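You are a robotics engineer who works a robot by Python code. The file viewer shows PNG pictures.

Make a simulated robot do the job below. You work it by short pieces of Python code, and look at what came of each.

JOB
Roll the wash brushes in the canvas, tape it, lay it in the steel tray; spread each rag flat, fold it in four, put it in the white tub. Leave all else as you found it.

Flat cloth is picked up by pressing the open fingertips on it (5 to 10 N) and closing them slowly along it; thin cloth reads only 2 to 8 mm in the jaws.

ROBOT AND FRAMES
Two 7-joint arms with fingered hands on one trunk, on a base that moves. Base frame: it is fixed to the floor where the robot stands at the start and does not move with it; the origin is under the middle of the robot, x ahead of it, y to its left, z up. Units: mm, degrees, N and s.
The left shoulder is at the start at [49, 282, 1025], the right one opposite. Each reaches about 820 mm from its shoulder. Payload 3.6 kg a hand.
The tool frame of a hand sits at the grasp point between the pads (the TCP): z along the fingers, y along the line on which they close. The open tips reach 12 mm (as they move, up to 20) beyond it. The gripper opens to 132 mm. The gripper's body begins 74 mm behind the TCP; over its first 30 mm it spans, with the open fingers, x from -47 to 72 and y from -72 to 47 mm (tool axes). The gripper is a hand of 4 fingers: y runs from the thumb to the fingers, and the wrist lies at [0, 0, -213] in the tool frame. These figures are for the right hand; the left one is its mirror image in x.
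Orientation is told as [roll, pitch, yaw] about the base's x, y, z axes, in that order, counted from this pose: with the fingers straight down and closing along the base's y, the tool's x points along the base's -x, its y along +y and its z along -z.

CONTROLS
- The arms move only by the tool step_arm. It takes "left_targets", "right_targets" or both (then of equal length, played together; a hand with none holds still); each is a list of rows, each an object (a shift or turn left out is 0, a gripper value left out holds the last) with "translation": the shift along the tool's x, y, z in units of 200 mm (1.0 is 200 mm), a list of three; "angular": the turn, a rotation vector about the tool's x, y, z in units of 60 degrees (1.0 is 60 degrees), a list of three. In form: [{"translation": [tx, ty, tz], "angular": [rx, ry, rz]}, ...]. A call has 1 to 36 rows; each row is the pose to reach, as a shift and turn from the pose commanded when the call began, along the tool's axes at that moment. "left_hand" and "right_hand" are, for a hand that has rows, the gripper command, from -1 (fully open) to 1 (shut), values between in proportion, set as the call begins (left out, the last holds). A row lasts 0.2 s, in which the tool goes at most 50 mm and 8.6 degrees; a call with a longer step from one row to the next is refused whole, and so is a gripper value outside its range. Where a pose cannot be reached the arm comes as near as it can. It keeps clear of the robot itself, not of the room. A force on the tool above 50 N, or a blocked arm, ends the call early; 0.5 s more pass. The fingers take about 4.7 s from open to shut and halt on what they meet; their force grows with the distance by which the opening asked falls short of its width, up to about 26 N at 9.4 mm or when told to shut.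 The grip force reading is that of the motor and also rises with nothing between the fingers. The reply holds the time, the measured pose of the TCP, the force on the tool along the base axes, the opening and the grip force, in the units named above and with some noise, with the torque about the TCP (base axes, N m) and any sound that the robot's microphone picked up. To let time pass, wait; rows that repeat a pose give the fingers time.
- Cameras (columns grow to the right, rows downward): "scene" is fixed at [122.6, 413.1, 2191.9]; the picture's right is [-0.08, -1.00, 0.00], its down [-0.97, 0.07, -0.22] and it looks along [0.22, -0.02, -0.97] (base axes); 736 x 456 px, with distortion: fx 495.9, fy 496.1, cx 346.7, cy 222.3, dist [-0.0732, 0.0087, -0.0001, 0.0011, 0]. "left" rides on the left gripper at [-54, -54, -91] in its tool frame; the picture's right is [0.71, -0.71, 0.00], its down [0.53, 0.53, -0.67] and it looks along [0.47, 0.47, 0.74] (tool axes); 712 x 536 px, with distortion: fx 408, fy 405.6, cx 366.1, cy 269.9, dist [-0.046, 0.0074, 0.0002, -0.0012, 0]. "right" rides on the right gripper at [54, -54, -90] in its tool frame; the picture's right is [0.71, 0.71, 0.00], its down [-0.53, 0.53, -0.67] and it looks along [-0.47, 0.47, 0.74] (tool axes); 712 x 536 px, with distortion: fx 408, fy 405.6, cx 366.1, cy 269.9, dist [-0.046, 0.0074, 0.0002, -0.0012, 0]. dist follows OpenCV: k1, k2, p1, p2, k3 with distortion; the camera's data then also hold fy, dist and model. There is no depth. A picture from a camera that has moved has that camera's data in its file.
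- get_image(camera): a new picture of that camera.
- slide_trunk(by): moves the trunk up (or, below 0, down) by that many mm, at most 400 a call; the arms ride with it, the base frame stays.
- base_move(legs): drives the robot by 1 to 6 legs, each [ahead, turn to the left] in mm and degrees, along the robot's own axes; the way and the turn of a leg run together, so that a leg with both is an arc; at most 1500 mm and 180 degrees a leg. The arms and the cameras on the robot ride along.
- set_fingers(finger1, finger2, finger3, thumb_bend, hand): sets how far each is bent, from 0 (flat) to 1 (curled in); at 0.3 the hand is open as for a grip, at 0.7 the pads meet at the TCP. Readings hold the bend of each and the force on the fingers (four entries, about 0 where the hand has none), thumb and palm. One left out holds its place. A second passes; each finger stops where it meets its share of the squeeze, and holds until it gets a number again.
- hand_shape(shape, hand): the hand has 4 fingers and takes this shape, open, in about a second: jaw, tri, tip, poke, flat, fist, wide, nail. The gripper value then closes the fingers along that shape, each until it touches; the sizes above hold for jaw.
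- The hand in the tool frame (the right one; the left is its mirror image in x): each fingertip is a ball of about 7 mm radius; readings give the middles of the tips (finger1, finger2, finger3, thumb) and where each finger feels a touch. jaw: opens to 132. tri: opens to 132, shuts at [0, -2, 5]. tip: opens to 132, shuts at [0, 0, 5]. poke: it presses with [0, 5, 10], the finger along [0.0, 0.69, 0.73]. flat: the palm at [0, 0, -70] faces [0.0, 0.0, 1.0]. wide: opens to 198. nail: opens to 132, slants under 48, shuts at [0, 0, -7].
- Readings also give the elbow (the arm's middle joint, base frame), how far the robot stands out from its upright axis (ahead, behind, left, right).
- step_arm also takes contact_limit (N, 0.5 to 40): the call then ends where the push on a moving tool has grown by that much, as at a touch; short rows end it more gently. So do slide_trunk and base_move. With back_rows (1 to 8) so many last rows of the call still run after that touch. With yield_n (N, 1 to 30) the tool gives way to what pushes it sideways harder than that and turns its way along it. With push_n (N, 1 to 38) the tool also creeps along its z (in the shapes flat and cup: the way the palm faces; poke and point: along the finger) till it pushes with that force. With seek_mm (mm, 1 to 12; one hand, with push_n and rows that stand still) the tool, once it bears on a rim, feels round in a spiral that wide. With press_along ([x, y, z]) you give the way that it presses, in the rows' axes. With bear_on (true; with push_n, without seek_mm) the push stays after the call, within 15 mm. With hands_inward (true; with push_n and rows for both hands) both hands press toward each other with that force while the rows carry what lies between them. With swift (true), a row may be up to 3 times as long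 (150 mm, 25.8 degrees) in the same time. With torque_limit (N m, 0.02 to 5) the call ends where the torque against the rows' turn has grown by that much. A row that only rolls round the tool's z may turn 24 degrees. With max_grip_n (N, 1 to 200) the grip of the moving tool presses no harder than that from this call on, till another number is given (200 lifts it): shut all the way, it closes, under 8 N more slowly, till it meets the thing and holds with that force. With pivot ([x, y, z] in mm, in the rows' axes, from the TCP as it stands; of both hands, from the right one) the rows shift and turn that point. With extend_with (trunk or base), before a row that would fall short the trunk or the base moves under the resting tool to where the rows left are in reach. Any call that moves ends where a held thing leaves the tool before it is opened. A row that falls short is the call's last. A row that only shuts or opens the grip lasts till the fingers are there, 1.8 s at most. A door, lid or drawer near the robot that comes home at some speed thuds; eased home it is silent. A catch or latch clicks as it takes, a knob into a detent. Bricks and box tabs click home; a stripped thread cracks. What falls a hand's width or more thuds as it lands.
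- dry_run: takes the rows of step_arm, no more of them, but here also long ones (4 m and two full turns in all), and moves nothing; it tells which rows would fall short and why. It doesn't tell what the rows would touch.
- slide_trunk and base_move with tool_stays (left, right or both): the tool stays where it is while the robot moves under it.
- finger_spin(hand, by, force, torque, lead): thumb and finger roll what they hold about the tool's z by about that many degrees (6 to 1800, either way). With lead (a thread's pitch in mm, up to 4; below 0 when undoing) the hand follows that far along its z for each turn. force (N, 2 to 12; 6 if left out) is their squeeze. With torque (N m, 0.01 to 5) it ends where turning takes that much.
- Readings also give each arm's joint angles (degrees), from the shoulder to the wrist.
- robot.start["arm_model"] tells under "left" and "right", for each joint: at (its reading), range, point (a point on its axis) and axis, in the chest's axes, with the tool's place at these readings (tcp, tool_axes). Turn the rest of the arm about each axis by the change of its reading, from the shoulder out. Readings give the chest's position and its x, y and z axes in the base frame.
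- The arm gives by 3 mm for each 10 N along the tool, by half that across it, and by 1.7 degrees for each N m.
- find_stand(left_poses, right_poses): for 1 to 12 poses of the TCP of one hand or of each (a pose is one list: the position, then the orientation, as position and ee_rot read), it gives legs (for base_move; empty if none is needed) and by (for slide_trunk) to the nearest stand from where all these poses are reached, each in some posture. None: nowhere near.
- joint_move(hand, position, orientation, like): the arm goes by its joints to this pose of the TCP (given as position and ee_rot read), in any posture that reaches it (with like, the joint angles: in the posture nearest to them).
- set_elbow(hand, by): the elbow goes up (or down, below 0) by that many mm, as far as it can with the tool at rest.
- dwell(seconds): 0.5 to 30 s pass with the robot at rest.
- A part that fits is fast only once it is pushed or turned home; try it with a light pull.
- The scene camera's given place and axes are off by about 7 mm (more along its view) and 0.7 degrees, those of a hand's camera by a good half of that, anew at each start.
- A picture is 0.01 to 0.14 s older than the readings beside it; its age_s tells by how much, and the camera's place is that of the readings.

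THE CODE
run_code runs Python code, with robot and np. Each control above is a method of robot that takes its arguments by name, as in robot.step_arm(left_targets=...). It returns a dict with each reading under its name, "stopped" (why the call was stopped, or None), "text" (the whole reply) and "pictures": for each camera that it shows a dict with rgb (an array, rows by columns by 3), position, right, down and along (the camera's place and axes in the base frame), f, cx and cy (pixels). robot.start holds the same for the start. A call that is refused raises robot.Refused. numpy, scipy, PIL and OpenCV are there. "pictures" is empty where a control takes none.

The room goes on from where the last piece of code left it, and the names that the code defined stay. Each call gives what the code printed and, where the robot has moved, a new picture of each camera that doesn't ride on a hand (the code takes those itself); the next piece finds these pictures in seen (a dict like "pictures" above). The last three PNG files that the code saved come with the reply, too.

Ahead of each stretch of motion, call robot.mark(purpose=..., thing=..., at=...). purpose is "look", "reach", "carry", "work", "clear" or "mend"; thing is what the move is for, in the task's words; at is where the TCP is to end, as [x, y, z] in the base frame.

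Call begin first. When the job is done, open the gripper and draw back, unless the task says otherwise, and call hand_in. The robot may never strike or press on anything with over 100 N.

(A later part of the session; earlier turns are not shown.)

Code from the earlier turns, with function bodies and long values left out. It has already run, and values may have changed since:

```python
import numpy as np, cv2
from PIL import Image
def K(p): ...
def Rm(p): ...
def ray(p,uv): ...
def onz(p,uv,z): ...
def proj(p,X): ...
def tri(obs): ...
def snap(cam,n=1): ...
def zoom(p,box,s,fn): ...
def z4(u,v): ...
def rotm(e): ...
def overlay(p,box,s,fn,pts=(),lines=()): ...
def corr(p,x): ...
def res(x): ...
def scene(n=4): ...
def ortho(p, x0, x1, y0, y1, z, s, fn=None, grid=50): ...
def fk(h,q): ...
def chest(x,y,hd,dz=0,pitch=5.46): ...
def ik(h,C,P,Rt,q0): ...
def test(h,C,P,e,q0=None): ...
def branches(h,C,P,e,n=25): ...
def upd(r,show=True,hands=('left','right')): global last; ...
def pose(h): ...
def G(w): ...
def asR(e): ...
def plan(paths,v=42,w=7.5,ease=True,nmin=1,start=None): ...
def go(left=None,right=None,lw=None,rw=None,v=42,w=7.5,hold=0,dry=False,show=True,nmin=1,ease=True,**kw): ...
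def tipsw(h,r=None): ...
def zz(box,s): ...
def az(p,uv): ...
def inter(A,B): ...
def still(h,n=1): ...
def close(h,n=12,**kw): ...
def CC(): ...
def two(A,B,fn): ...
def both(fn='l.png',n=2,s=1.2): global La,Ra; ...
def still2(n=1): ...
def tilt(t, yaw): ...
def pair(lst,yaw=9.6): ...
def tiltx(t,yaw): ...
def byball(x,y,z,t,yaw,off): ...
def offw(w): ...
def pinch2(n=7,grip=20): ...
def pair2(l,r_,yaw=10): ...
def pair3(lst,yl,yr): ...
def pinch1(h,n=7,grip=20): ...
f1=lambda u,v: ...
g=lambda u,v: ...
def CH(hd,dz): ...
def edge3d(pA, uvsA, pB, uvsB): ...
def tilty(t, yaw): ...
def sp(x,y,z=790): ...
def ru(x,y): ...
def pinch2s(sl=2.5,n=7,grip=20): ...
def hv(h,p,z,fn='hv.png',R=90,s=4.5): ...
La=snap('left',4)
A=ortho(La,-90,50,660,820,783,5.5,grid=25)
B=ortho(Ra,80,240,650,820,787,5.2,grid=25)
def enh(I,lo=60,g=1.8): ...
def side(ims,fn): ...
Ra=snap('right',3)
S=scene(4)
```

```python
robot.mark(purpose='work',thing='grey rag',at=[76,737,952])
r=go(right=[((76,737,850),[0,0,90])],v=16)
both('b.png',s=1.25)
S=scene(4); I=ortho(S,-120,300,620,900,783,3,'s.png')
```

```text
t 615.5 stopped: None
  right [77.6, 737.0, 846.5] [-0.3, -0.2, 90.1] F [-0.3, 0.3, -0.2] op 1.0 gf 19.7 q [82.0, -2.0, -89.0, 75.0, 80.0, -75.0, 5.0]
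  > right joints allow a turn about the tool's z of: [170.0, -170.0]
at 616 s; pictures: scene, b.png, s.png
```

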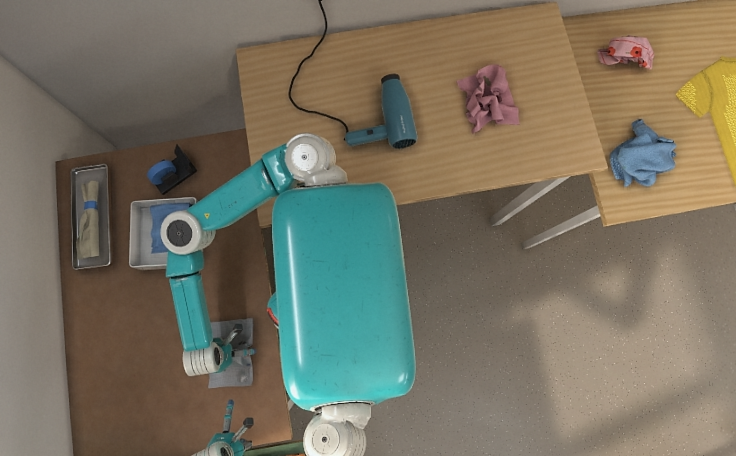

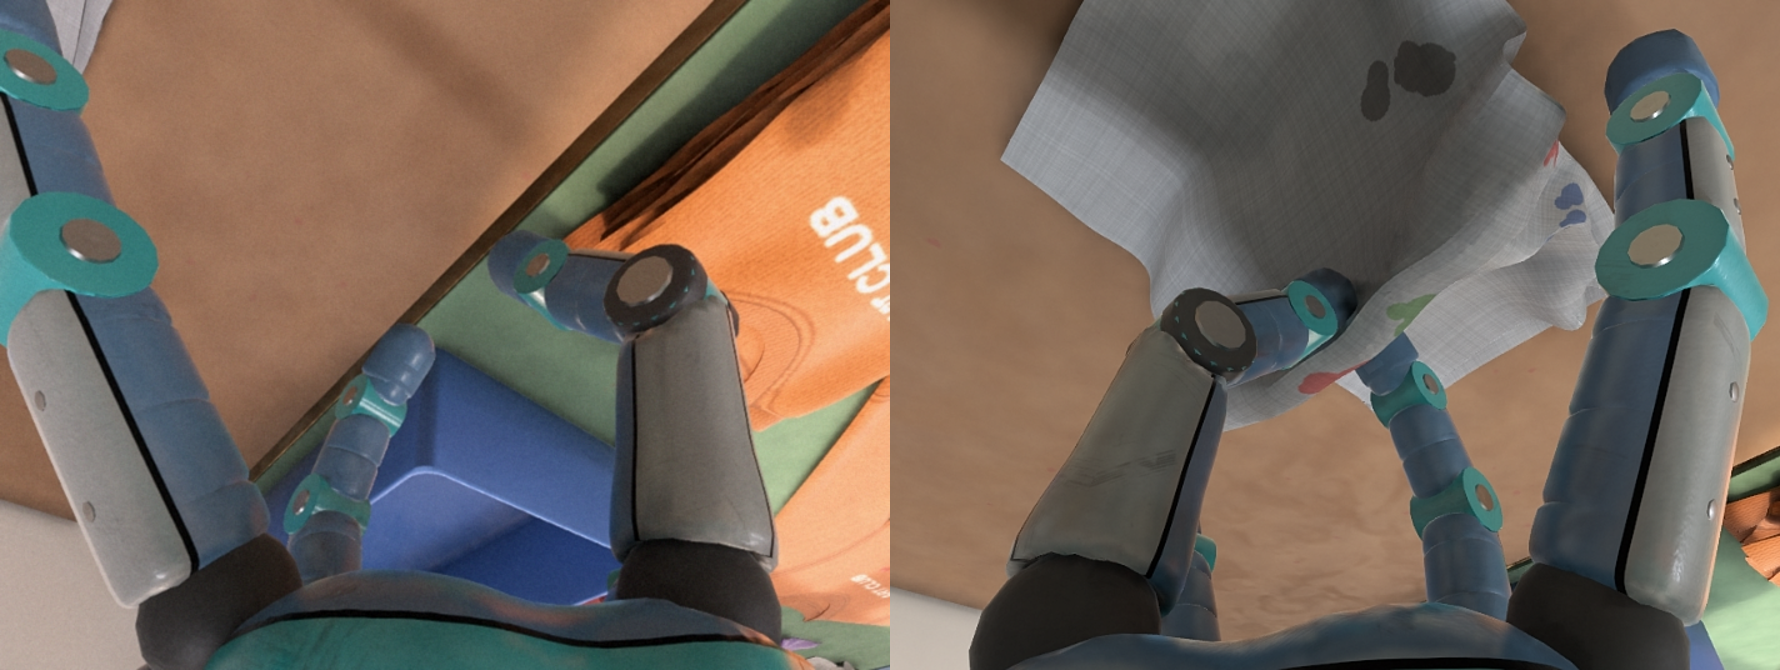

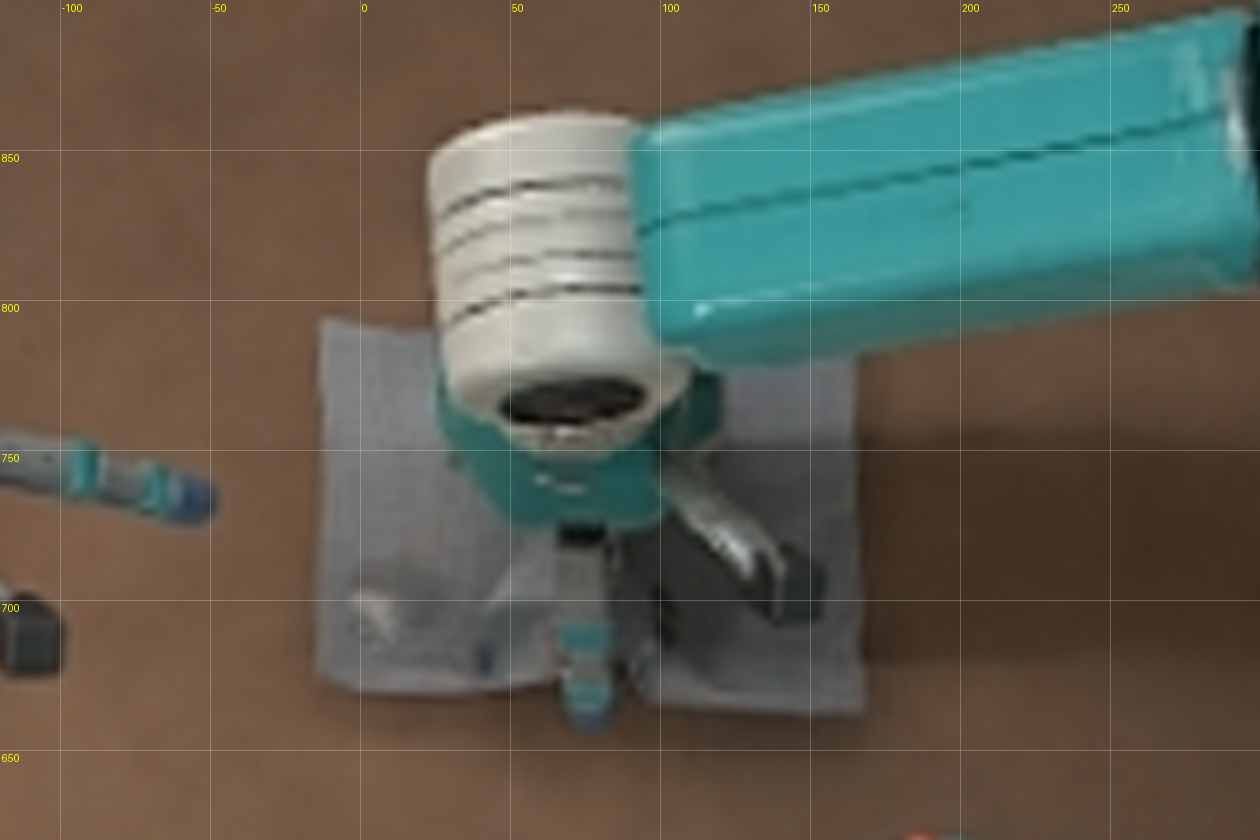

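```python
r=go(right=[((76,737,938),[0,0,90])],v=20)
both('b.png',s=1.25)
```

```text
t 617.1 stopped: None
  right [76.1, 737.4, 937.9] [0.3, -0.2, 89.7] F [-0.4, 0.2, 0.0] op 1.0 gf 19.6 q [90.0, 3.0, -81.0, 83.0, 86.0, -81.0, 8.0]
  > right joints allow a turn about the tool's z of: [160.0, -180.0]
at 617 s; pictures: scene, b.png
```

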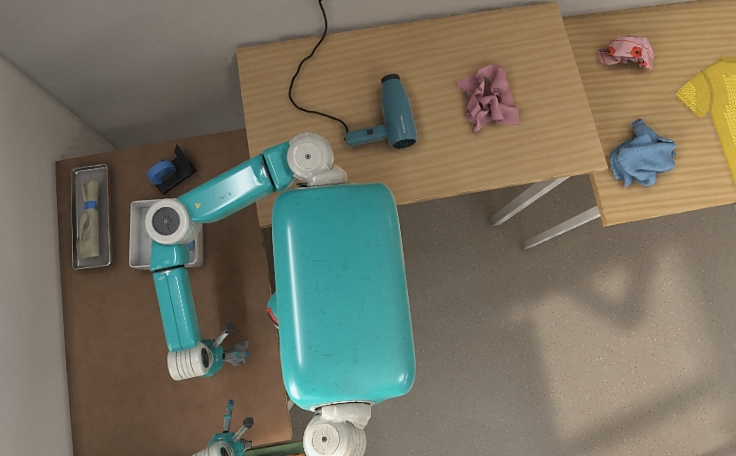

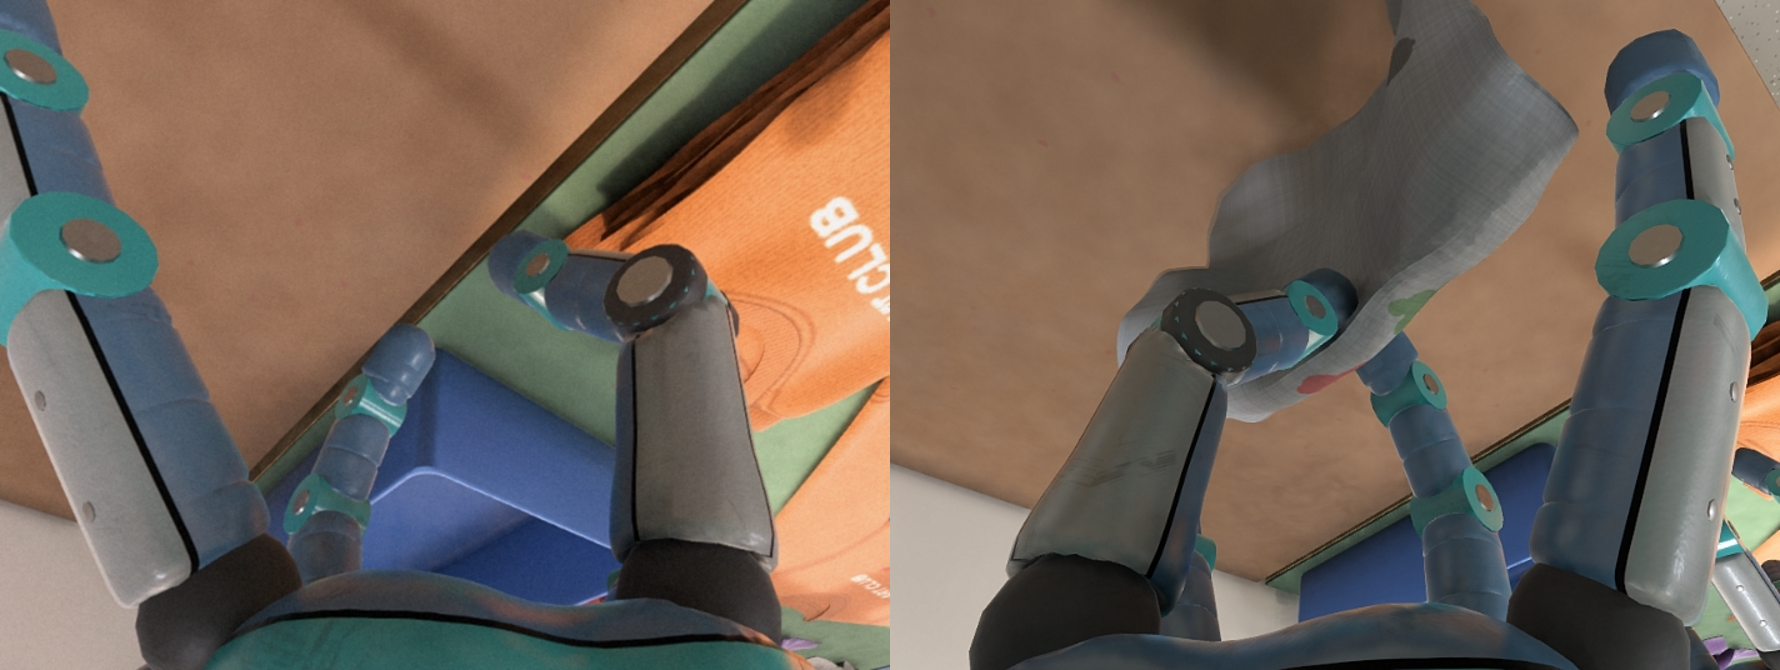

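```python
robot.mark(purpose='work',thing='grey rag',at=[240,750,813])
path=[(92,737,908,3),(132,742,878,7),(174,750,846,12),(210,750,825,16),(240,750,813,20)]
r=go(right=[((x,y,z),tilty(t,90)) for x,y,z,t in path],v=22)
both('b.png',s=1.25)
S=scene(4); I=ortho(S,0,380,620,900,783,3,'s.png')
```

```text
t 620.2 stopped: None
  right [239.8, 749.2, 812.4] [19.7, 0.2, 90.3] F [-0.3, 0.1, -0.8] op 1.0 gf 20.2 q [66.0, 37.0, -91.0, 109.0, 64.0, -52.0, 1.0]
  > right joints allow a turn about the tool's z of: [230.0, -330.0]
at 620 s; pictures: scene, b.png, s.png
```

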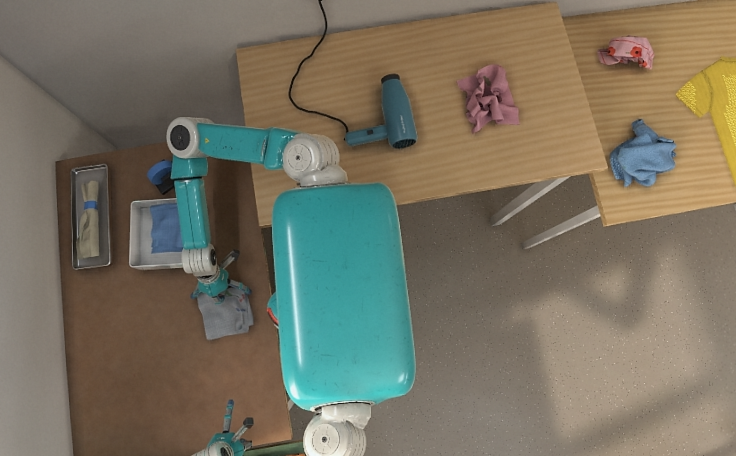

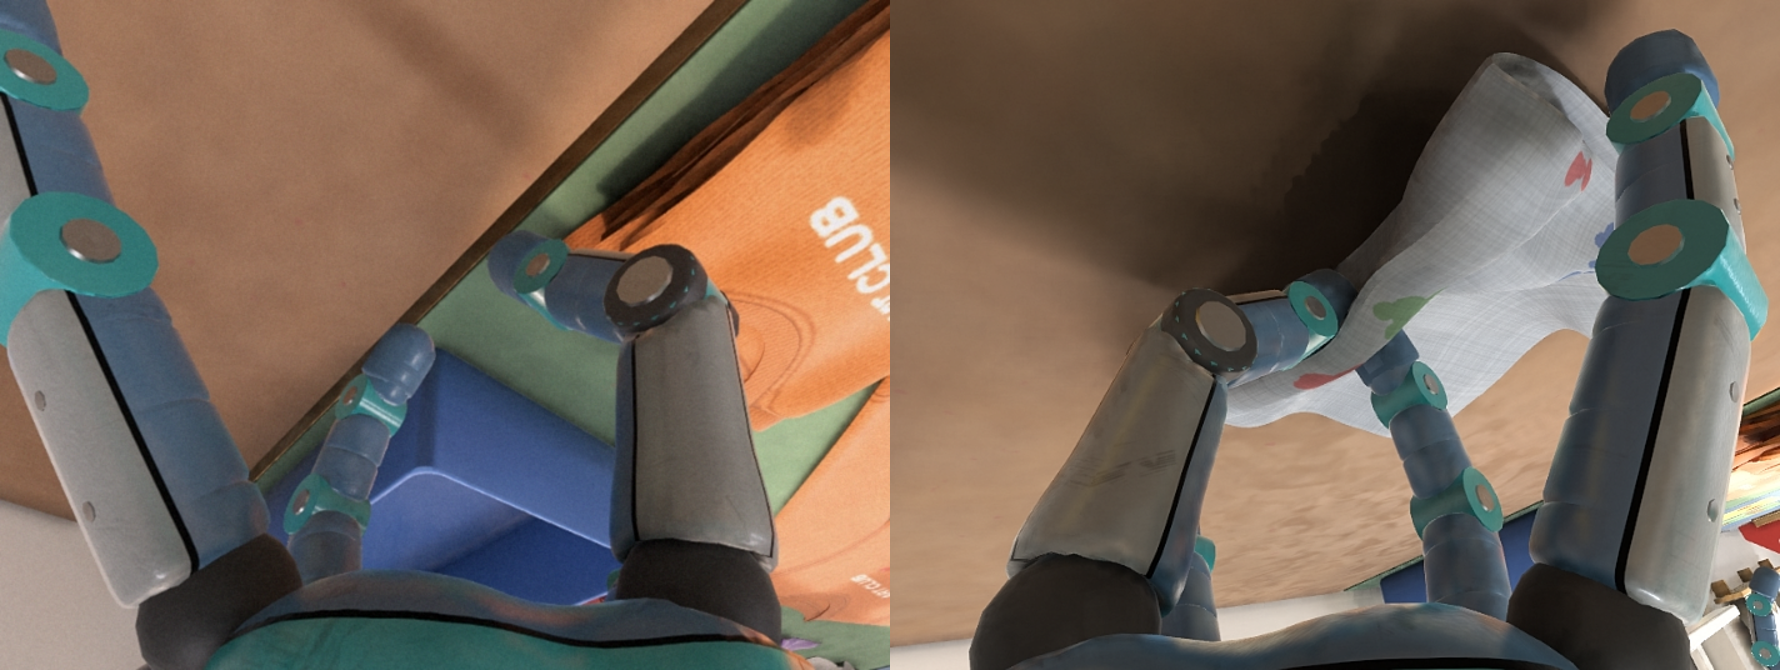

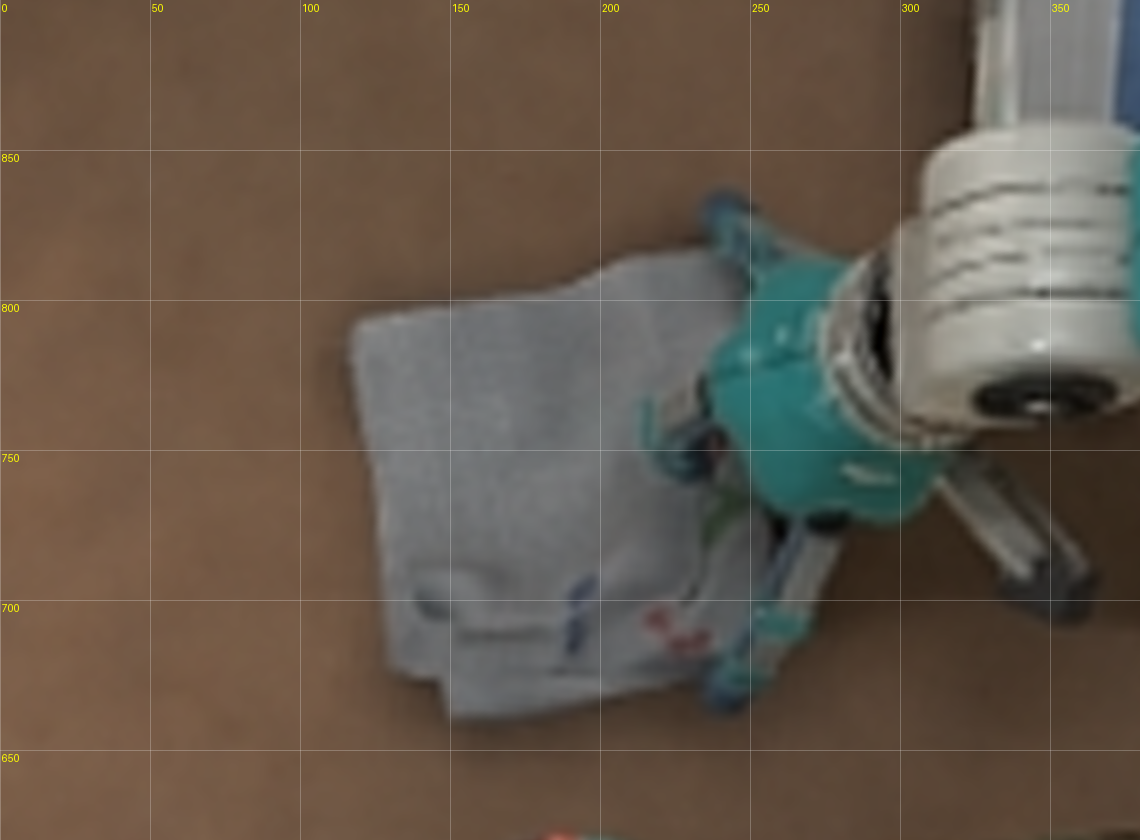

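```python
robot.mark(purpose='clear',thing='grey rag',at=[262,750,850])
r=go(right=[((252,750,811),tilty(20,90))],rw=32,nmin=6,ease=False,show=False)
r=go(right=[((266,750,822),tilty(16,90)),((268,750,852),tilty(8,92))],v=18)
Ra=snap('right',3); hv('right',Ra,792,R=150,s=2.8)
S=scene(4); I=ortho(S,0,380,620,900,786,3,'s.png')
```

```text
t 623.1 stopped: None
  right [268.8, 750.3, 852.5] [8.1, -0.5, 92.2] F [-0.2, 0.4, -0.2] op 32.9 gf 0.2 q [75.0, 38.0, -92.0, 114.0, 71.0, -64.0, 3.0]
  > right joints allow a turn about the tool's z of: [200.0, -180.0]
at 623 s; pictures: scene, hv.png, s.png
```

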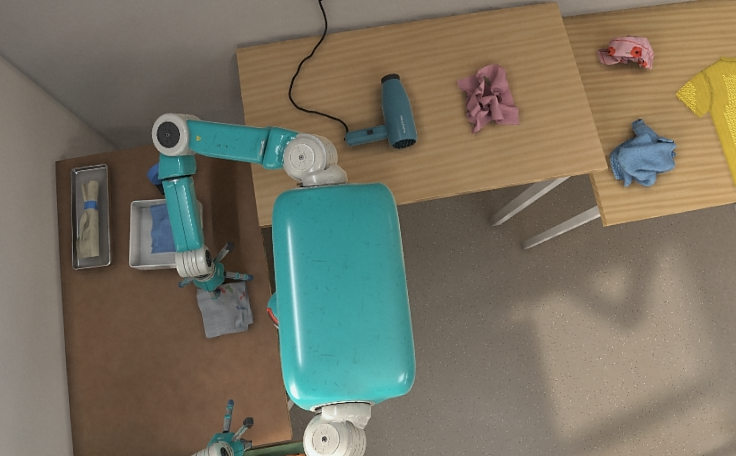

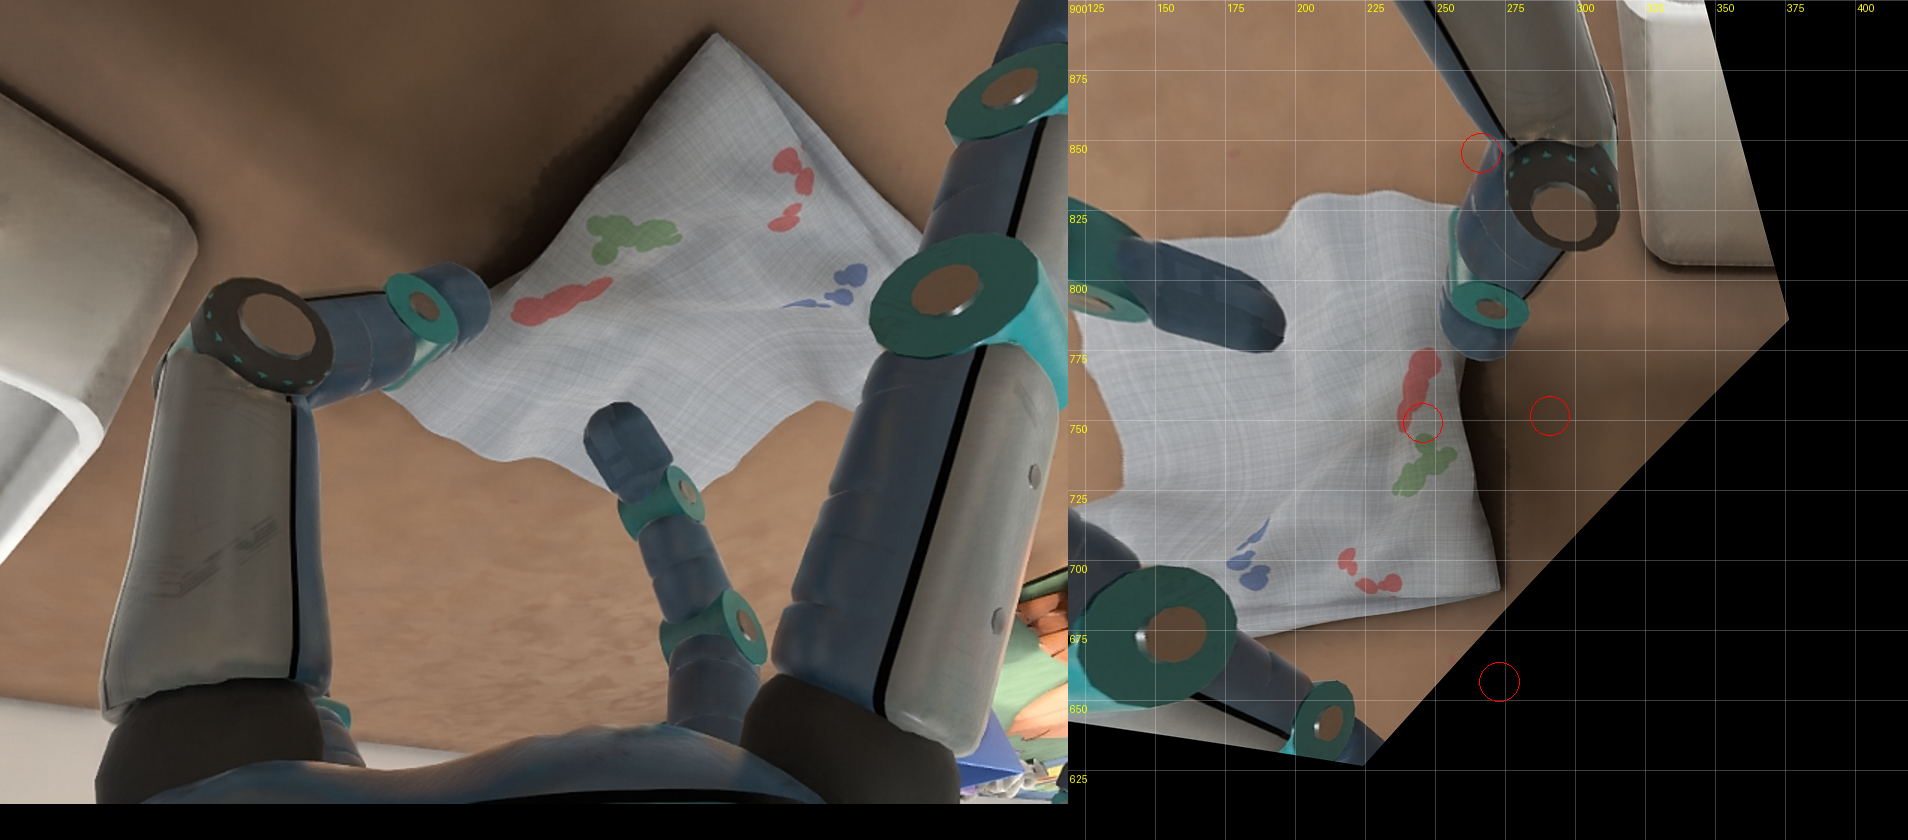

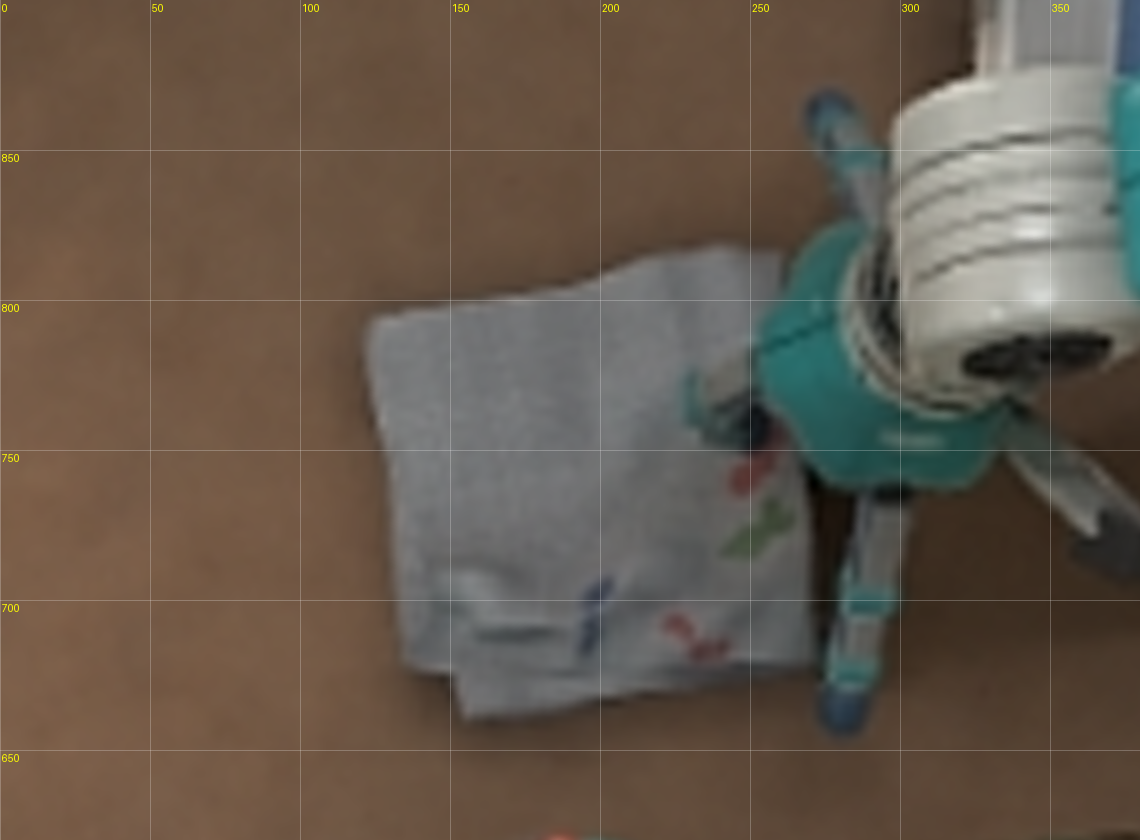

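```python
robot.mark(purpose='reach',thing='grey rag',at=[256,755,800])
r=go(right=[((257,755,822),tilty(5,95)),((256,755,803),tilty(4,95))],v=20,show=False)
Ra=snap('right',2); hv('right',Ra,792,R=110,s=3.7)
pinch1('right',n=7)
robot.mark(purpose='carry',thing='grey rag',at=[478,905,872])
r=go(right=[((245,755,835),tilty(3,95)),((225,757,880),tilty(2,93))],v=20)
both('b.png',s=1.25)
S=scene(4); I=ortho(S,0,380,620,900,786,3,'s.png')
```

```text
t 628.2 stopped: None
  right [253.9, 755.7, 797.0] [4.4, -0.4, 94.8] F [-0.4, 0.4, 7.2] op 2.8 gf 19.1 q [72.0, 30.0, -96.0, 103.0, 68.0, -63.0, -1.0]
  > right joints allow a turn about the tool's z of: [230.0, -180.0]
t 629.8 stopped: None
  right [225.3, 756.3, 877.4] [1.5, 0.2, 93.1] F [-0.5, 0.2, -0.3] op 2.4 gf 20.1 q [80.0, 28.0, -89.0, 106.0, 78.0, -73.0, 4.0]
  > right joints allow a turn about the tool's z of: [190.0, -170.0]
at 630 s; pictures: scene, hv.png, b.png, s.png
```

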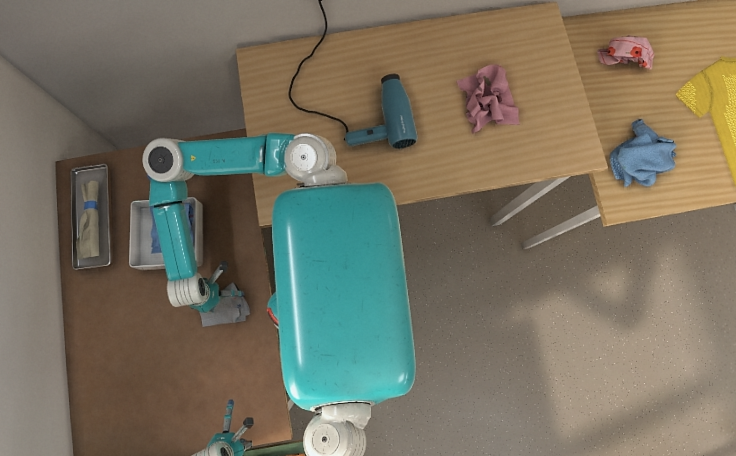

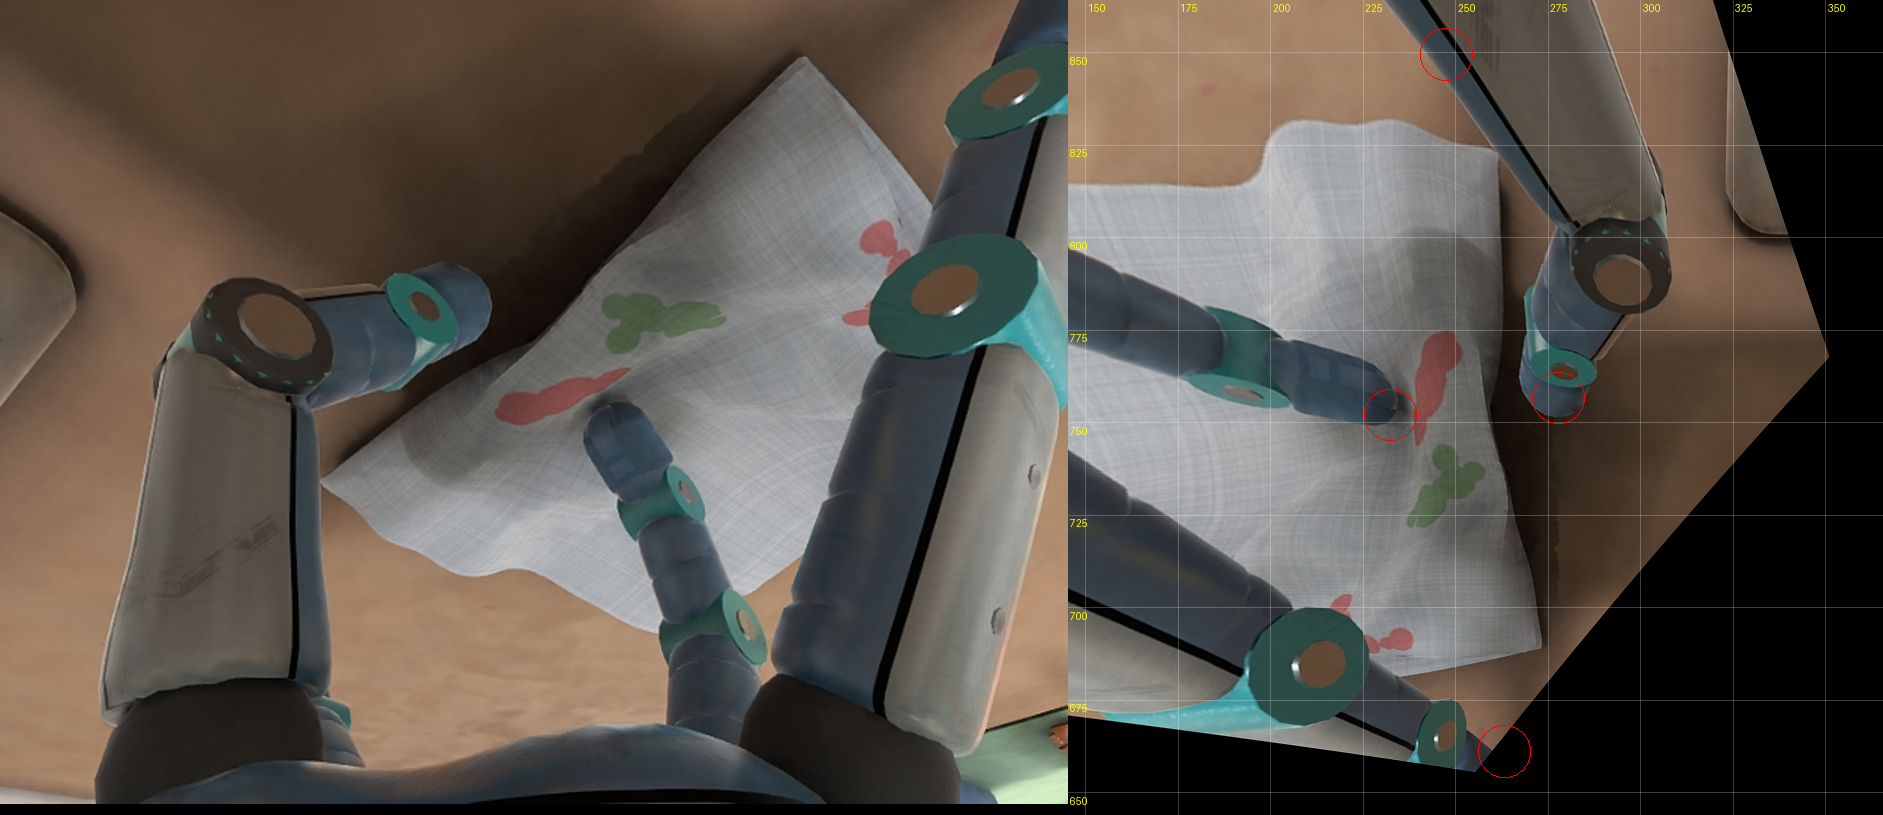

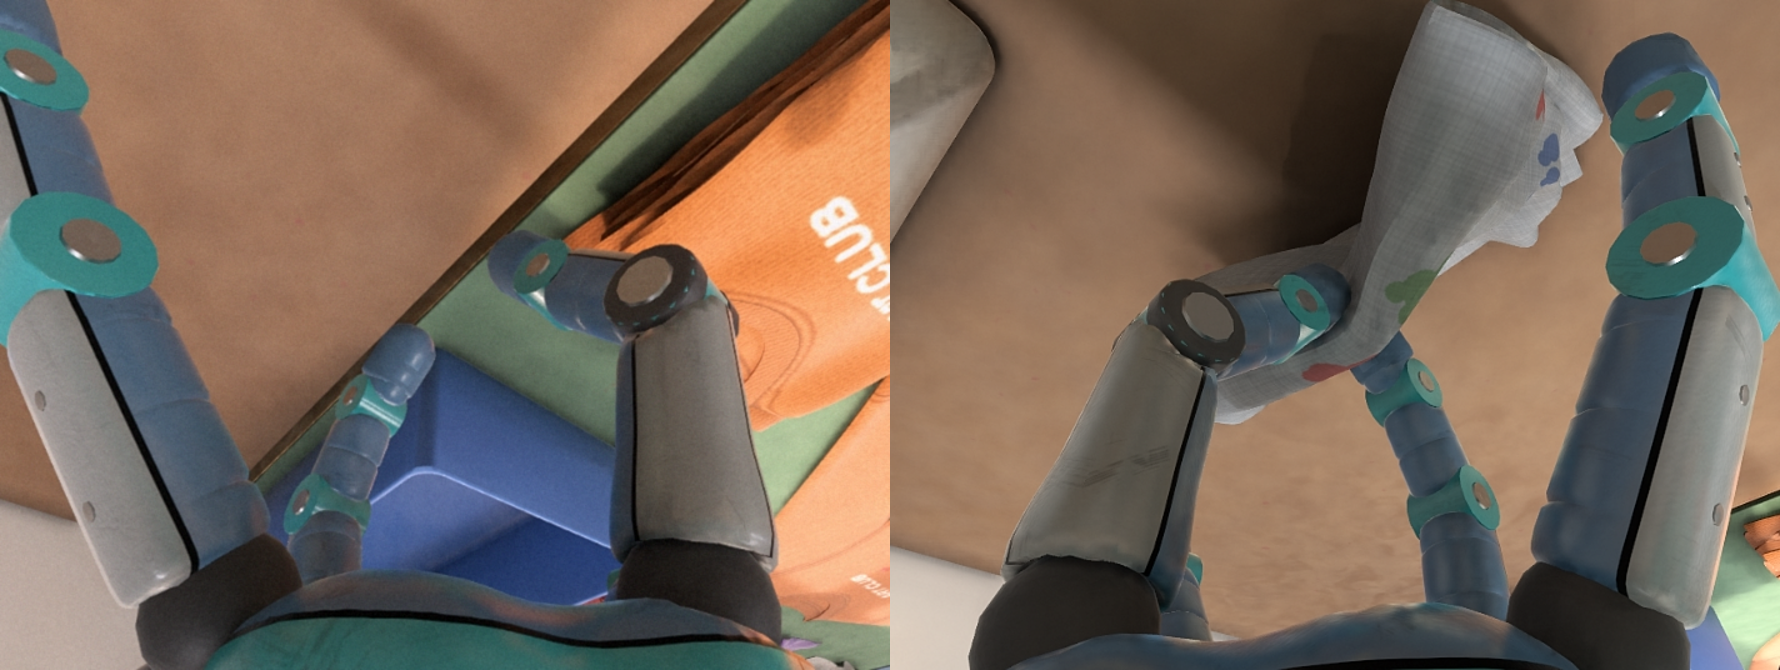

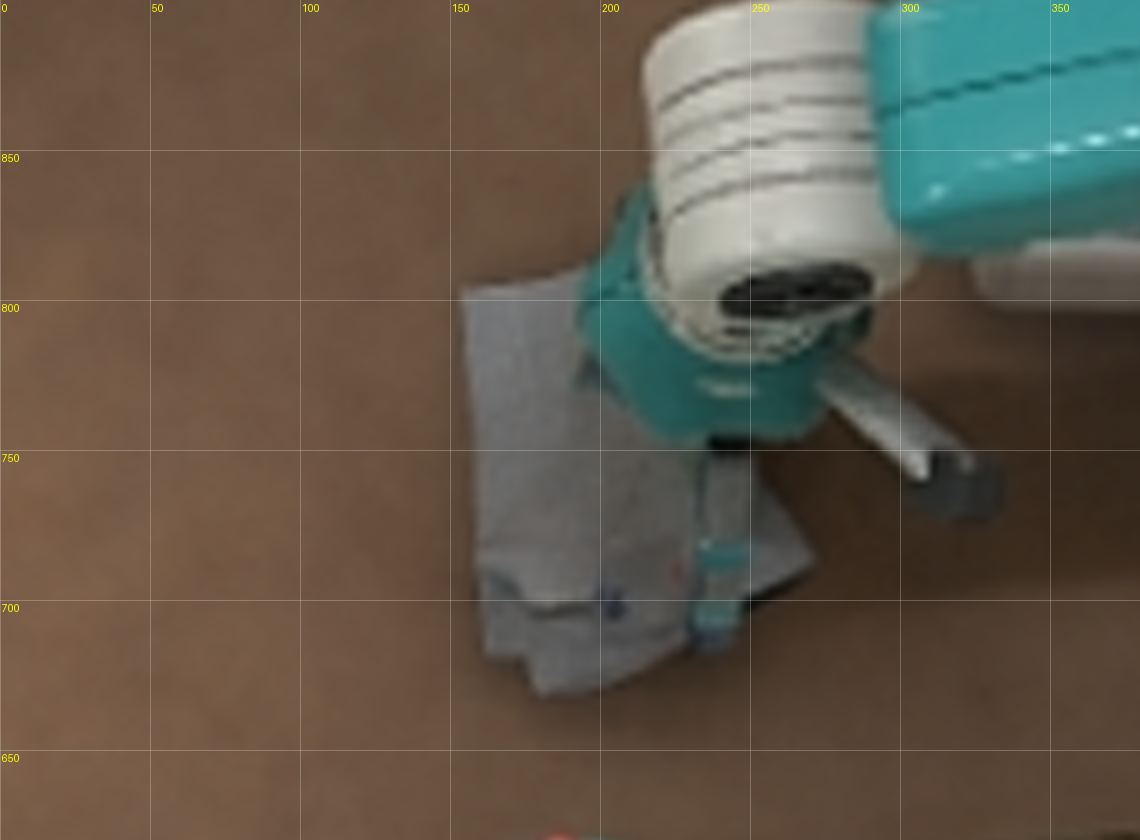

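```python
path=[(225,790,950,2,92),(272,878,988,2,90),(325,901,974,3,90),(370,901,947,7,90),(410,901,914,12,90),(448,901,886,17,90),(478,901,871,22,90)]
r=go(right=[((x,y,z),tilty(t,w)) for x,y,z,t,w in path],v=26)
Ra=snap('right',2)
S=scene(4); side([Image.fromarray(Ra['rgb']).resize((890,670)),ortho(S,280,580,760,1040,815,3)],'s.png')
```

```text
t 634.0 stopped: None
  right [478.8, 900.8, 871.0] [22.2, -0.4, 89.8] F [-0.3, 0.4, -0.8] op 2.4 gf 19.9 q [60.0, 63.0, -74.0, 86.0, 104.0, -59.0, -62.0]
  > right joints allow a turn about the tool's z of: [260.0, -110.0]
at 634 s; pictures: scene, s.png
```

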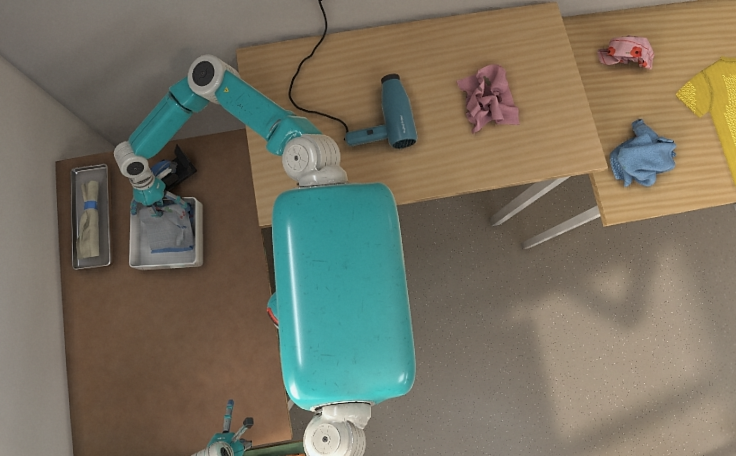

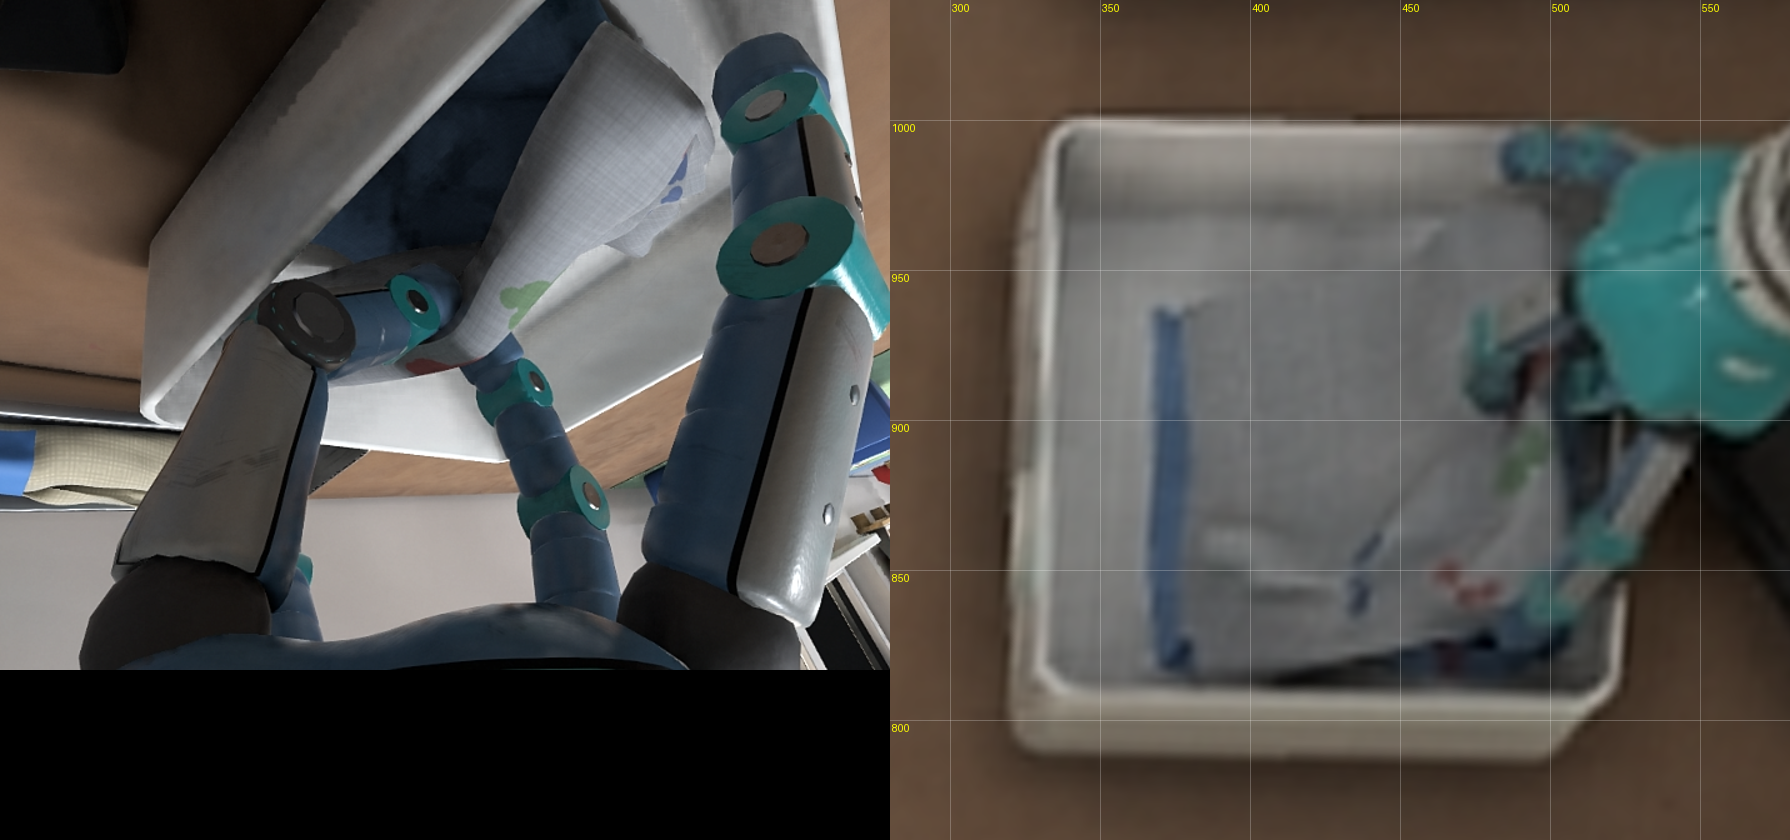

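```python
robot.mark(purpose='clear',thing='grey rag',at=[400,760,990])
r=go(right=[((468,903,871),tilty(22,90))],rw=24,nmin=6,ease=False,show=False)
r=go(right=[((470,900,915),tilty(16,88)),((440,830,975),tilty(8,70))],v=34)
Ra=snap('right',2)
S=scene(4); side([Image.fromarray(Ra['rgb']).resize((890,670)),ortho(S,280,580,760,1040,815,3)],'s.png')
```

```text
t 637.3 stopped: None
  right [440.0, 829.0, 975.4] [7.8, 2.4, 70.2] F [-0.3, 0.0, 0.0] op 24.8 gf 0.0 q [75.0, 70.0, -77.0, 114.0, 94.0, -72.0, -10.0]
  > right joints allow a turn about the tool's z of: [180.0, -160.0]
at 637 s; pictures: scene, s.png
```

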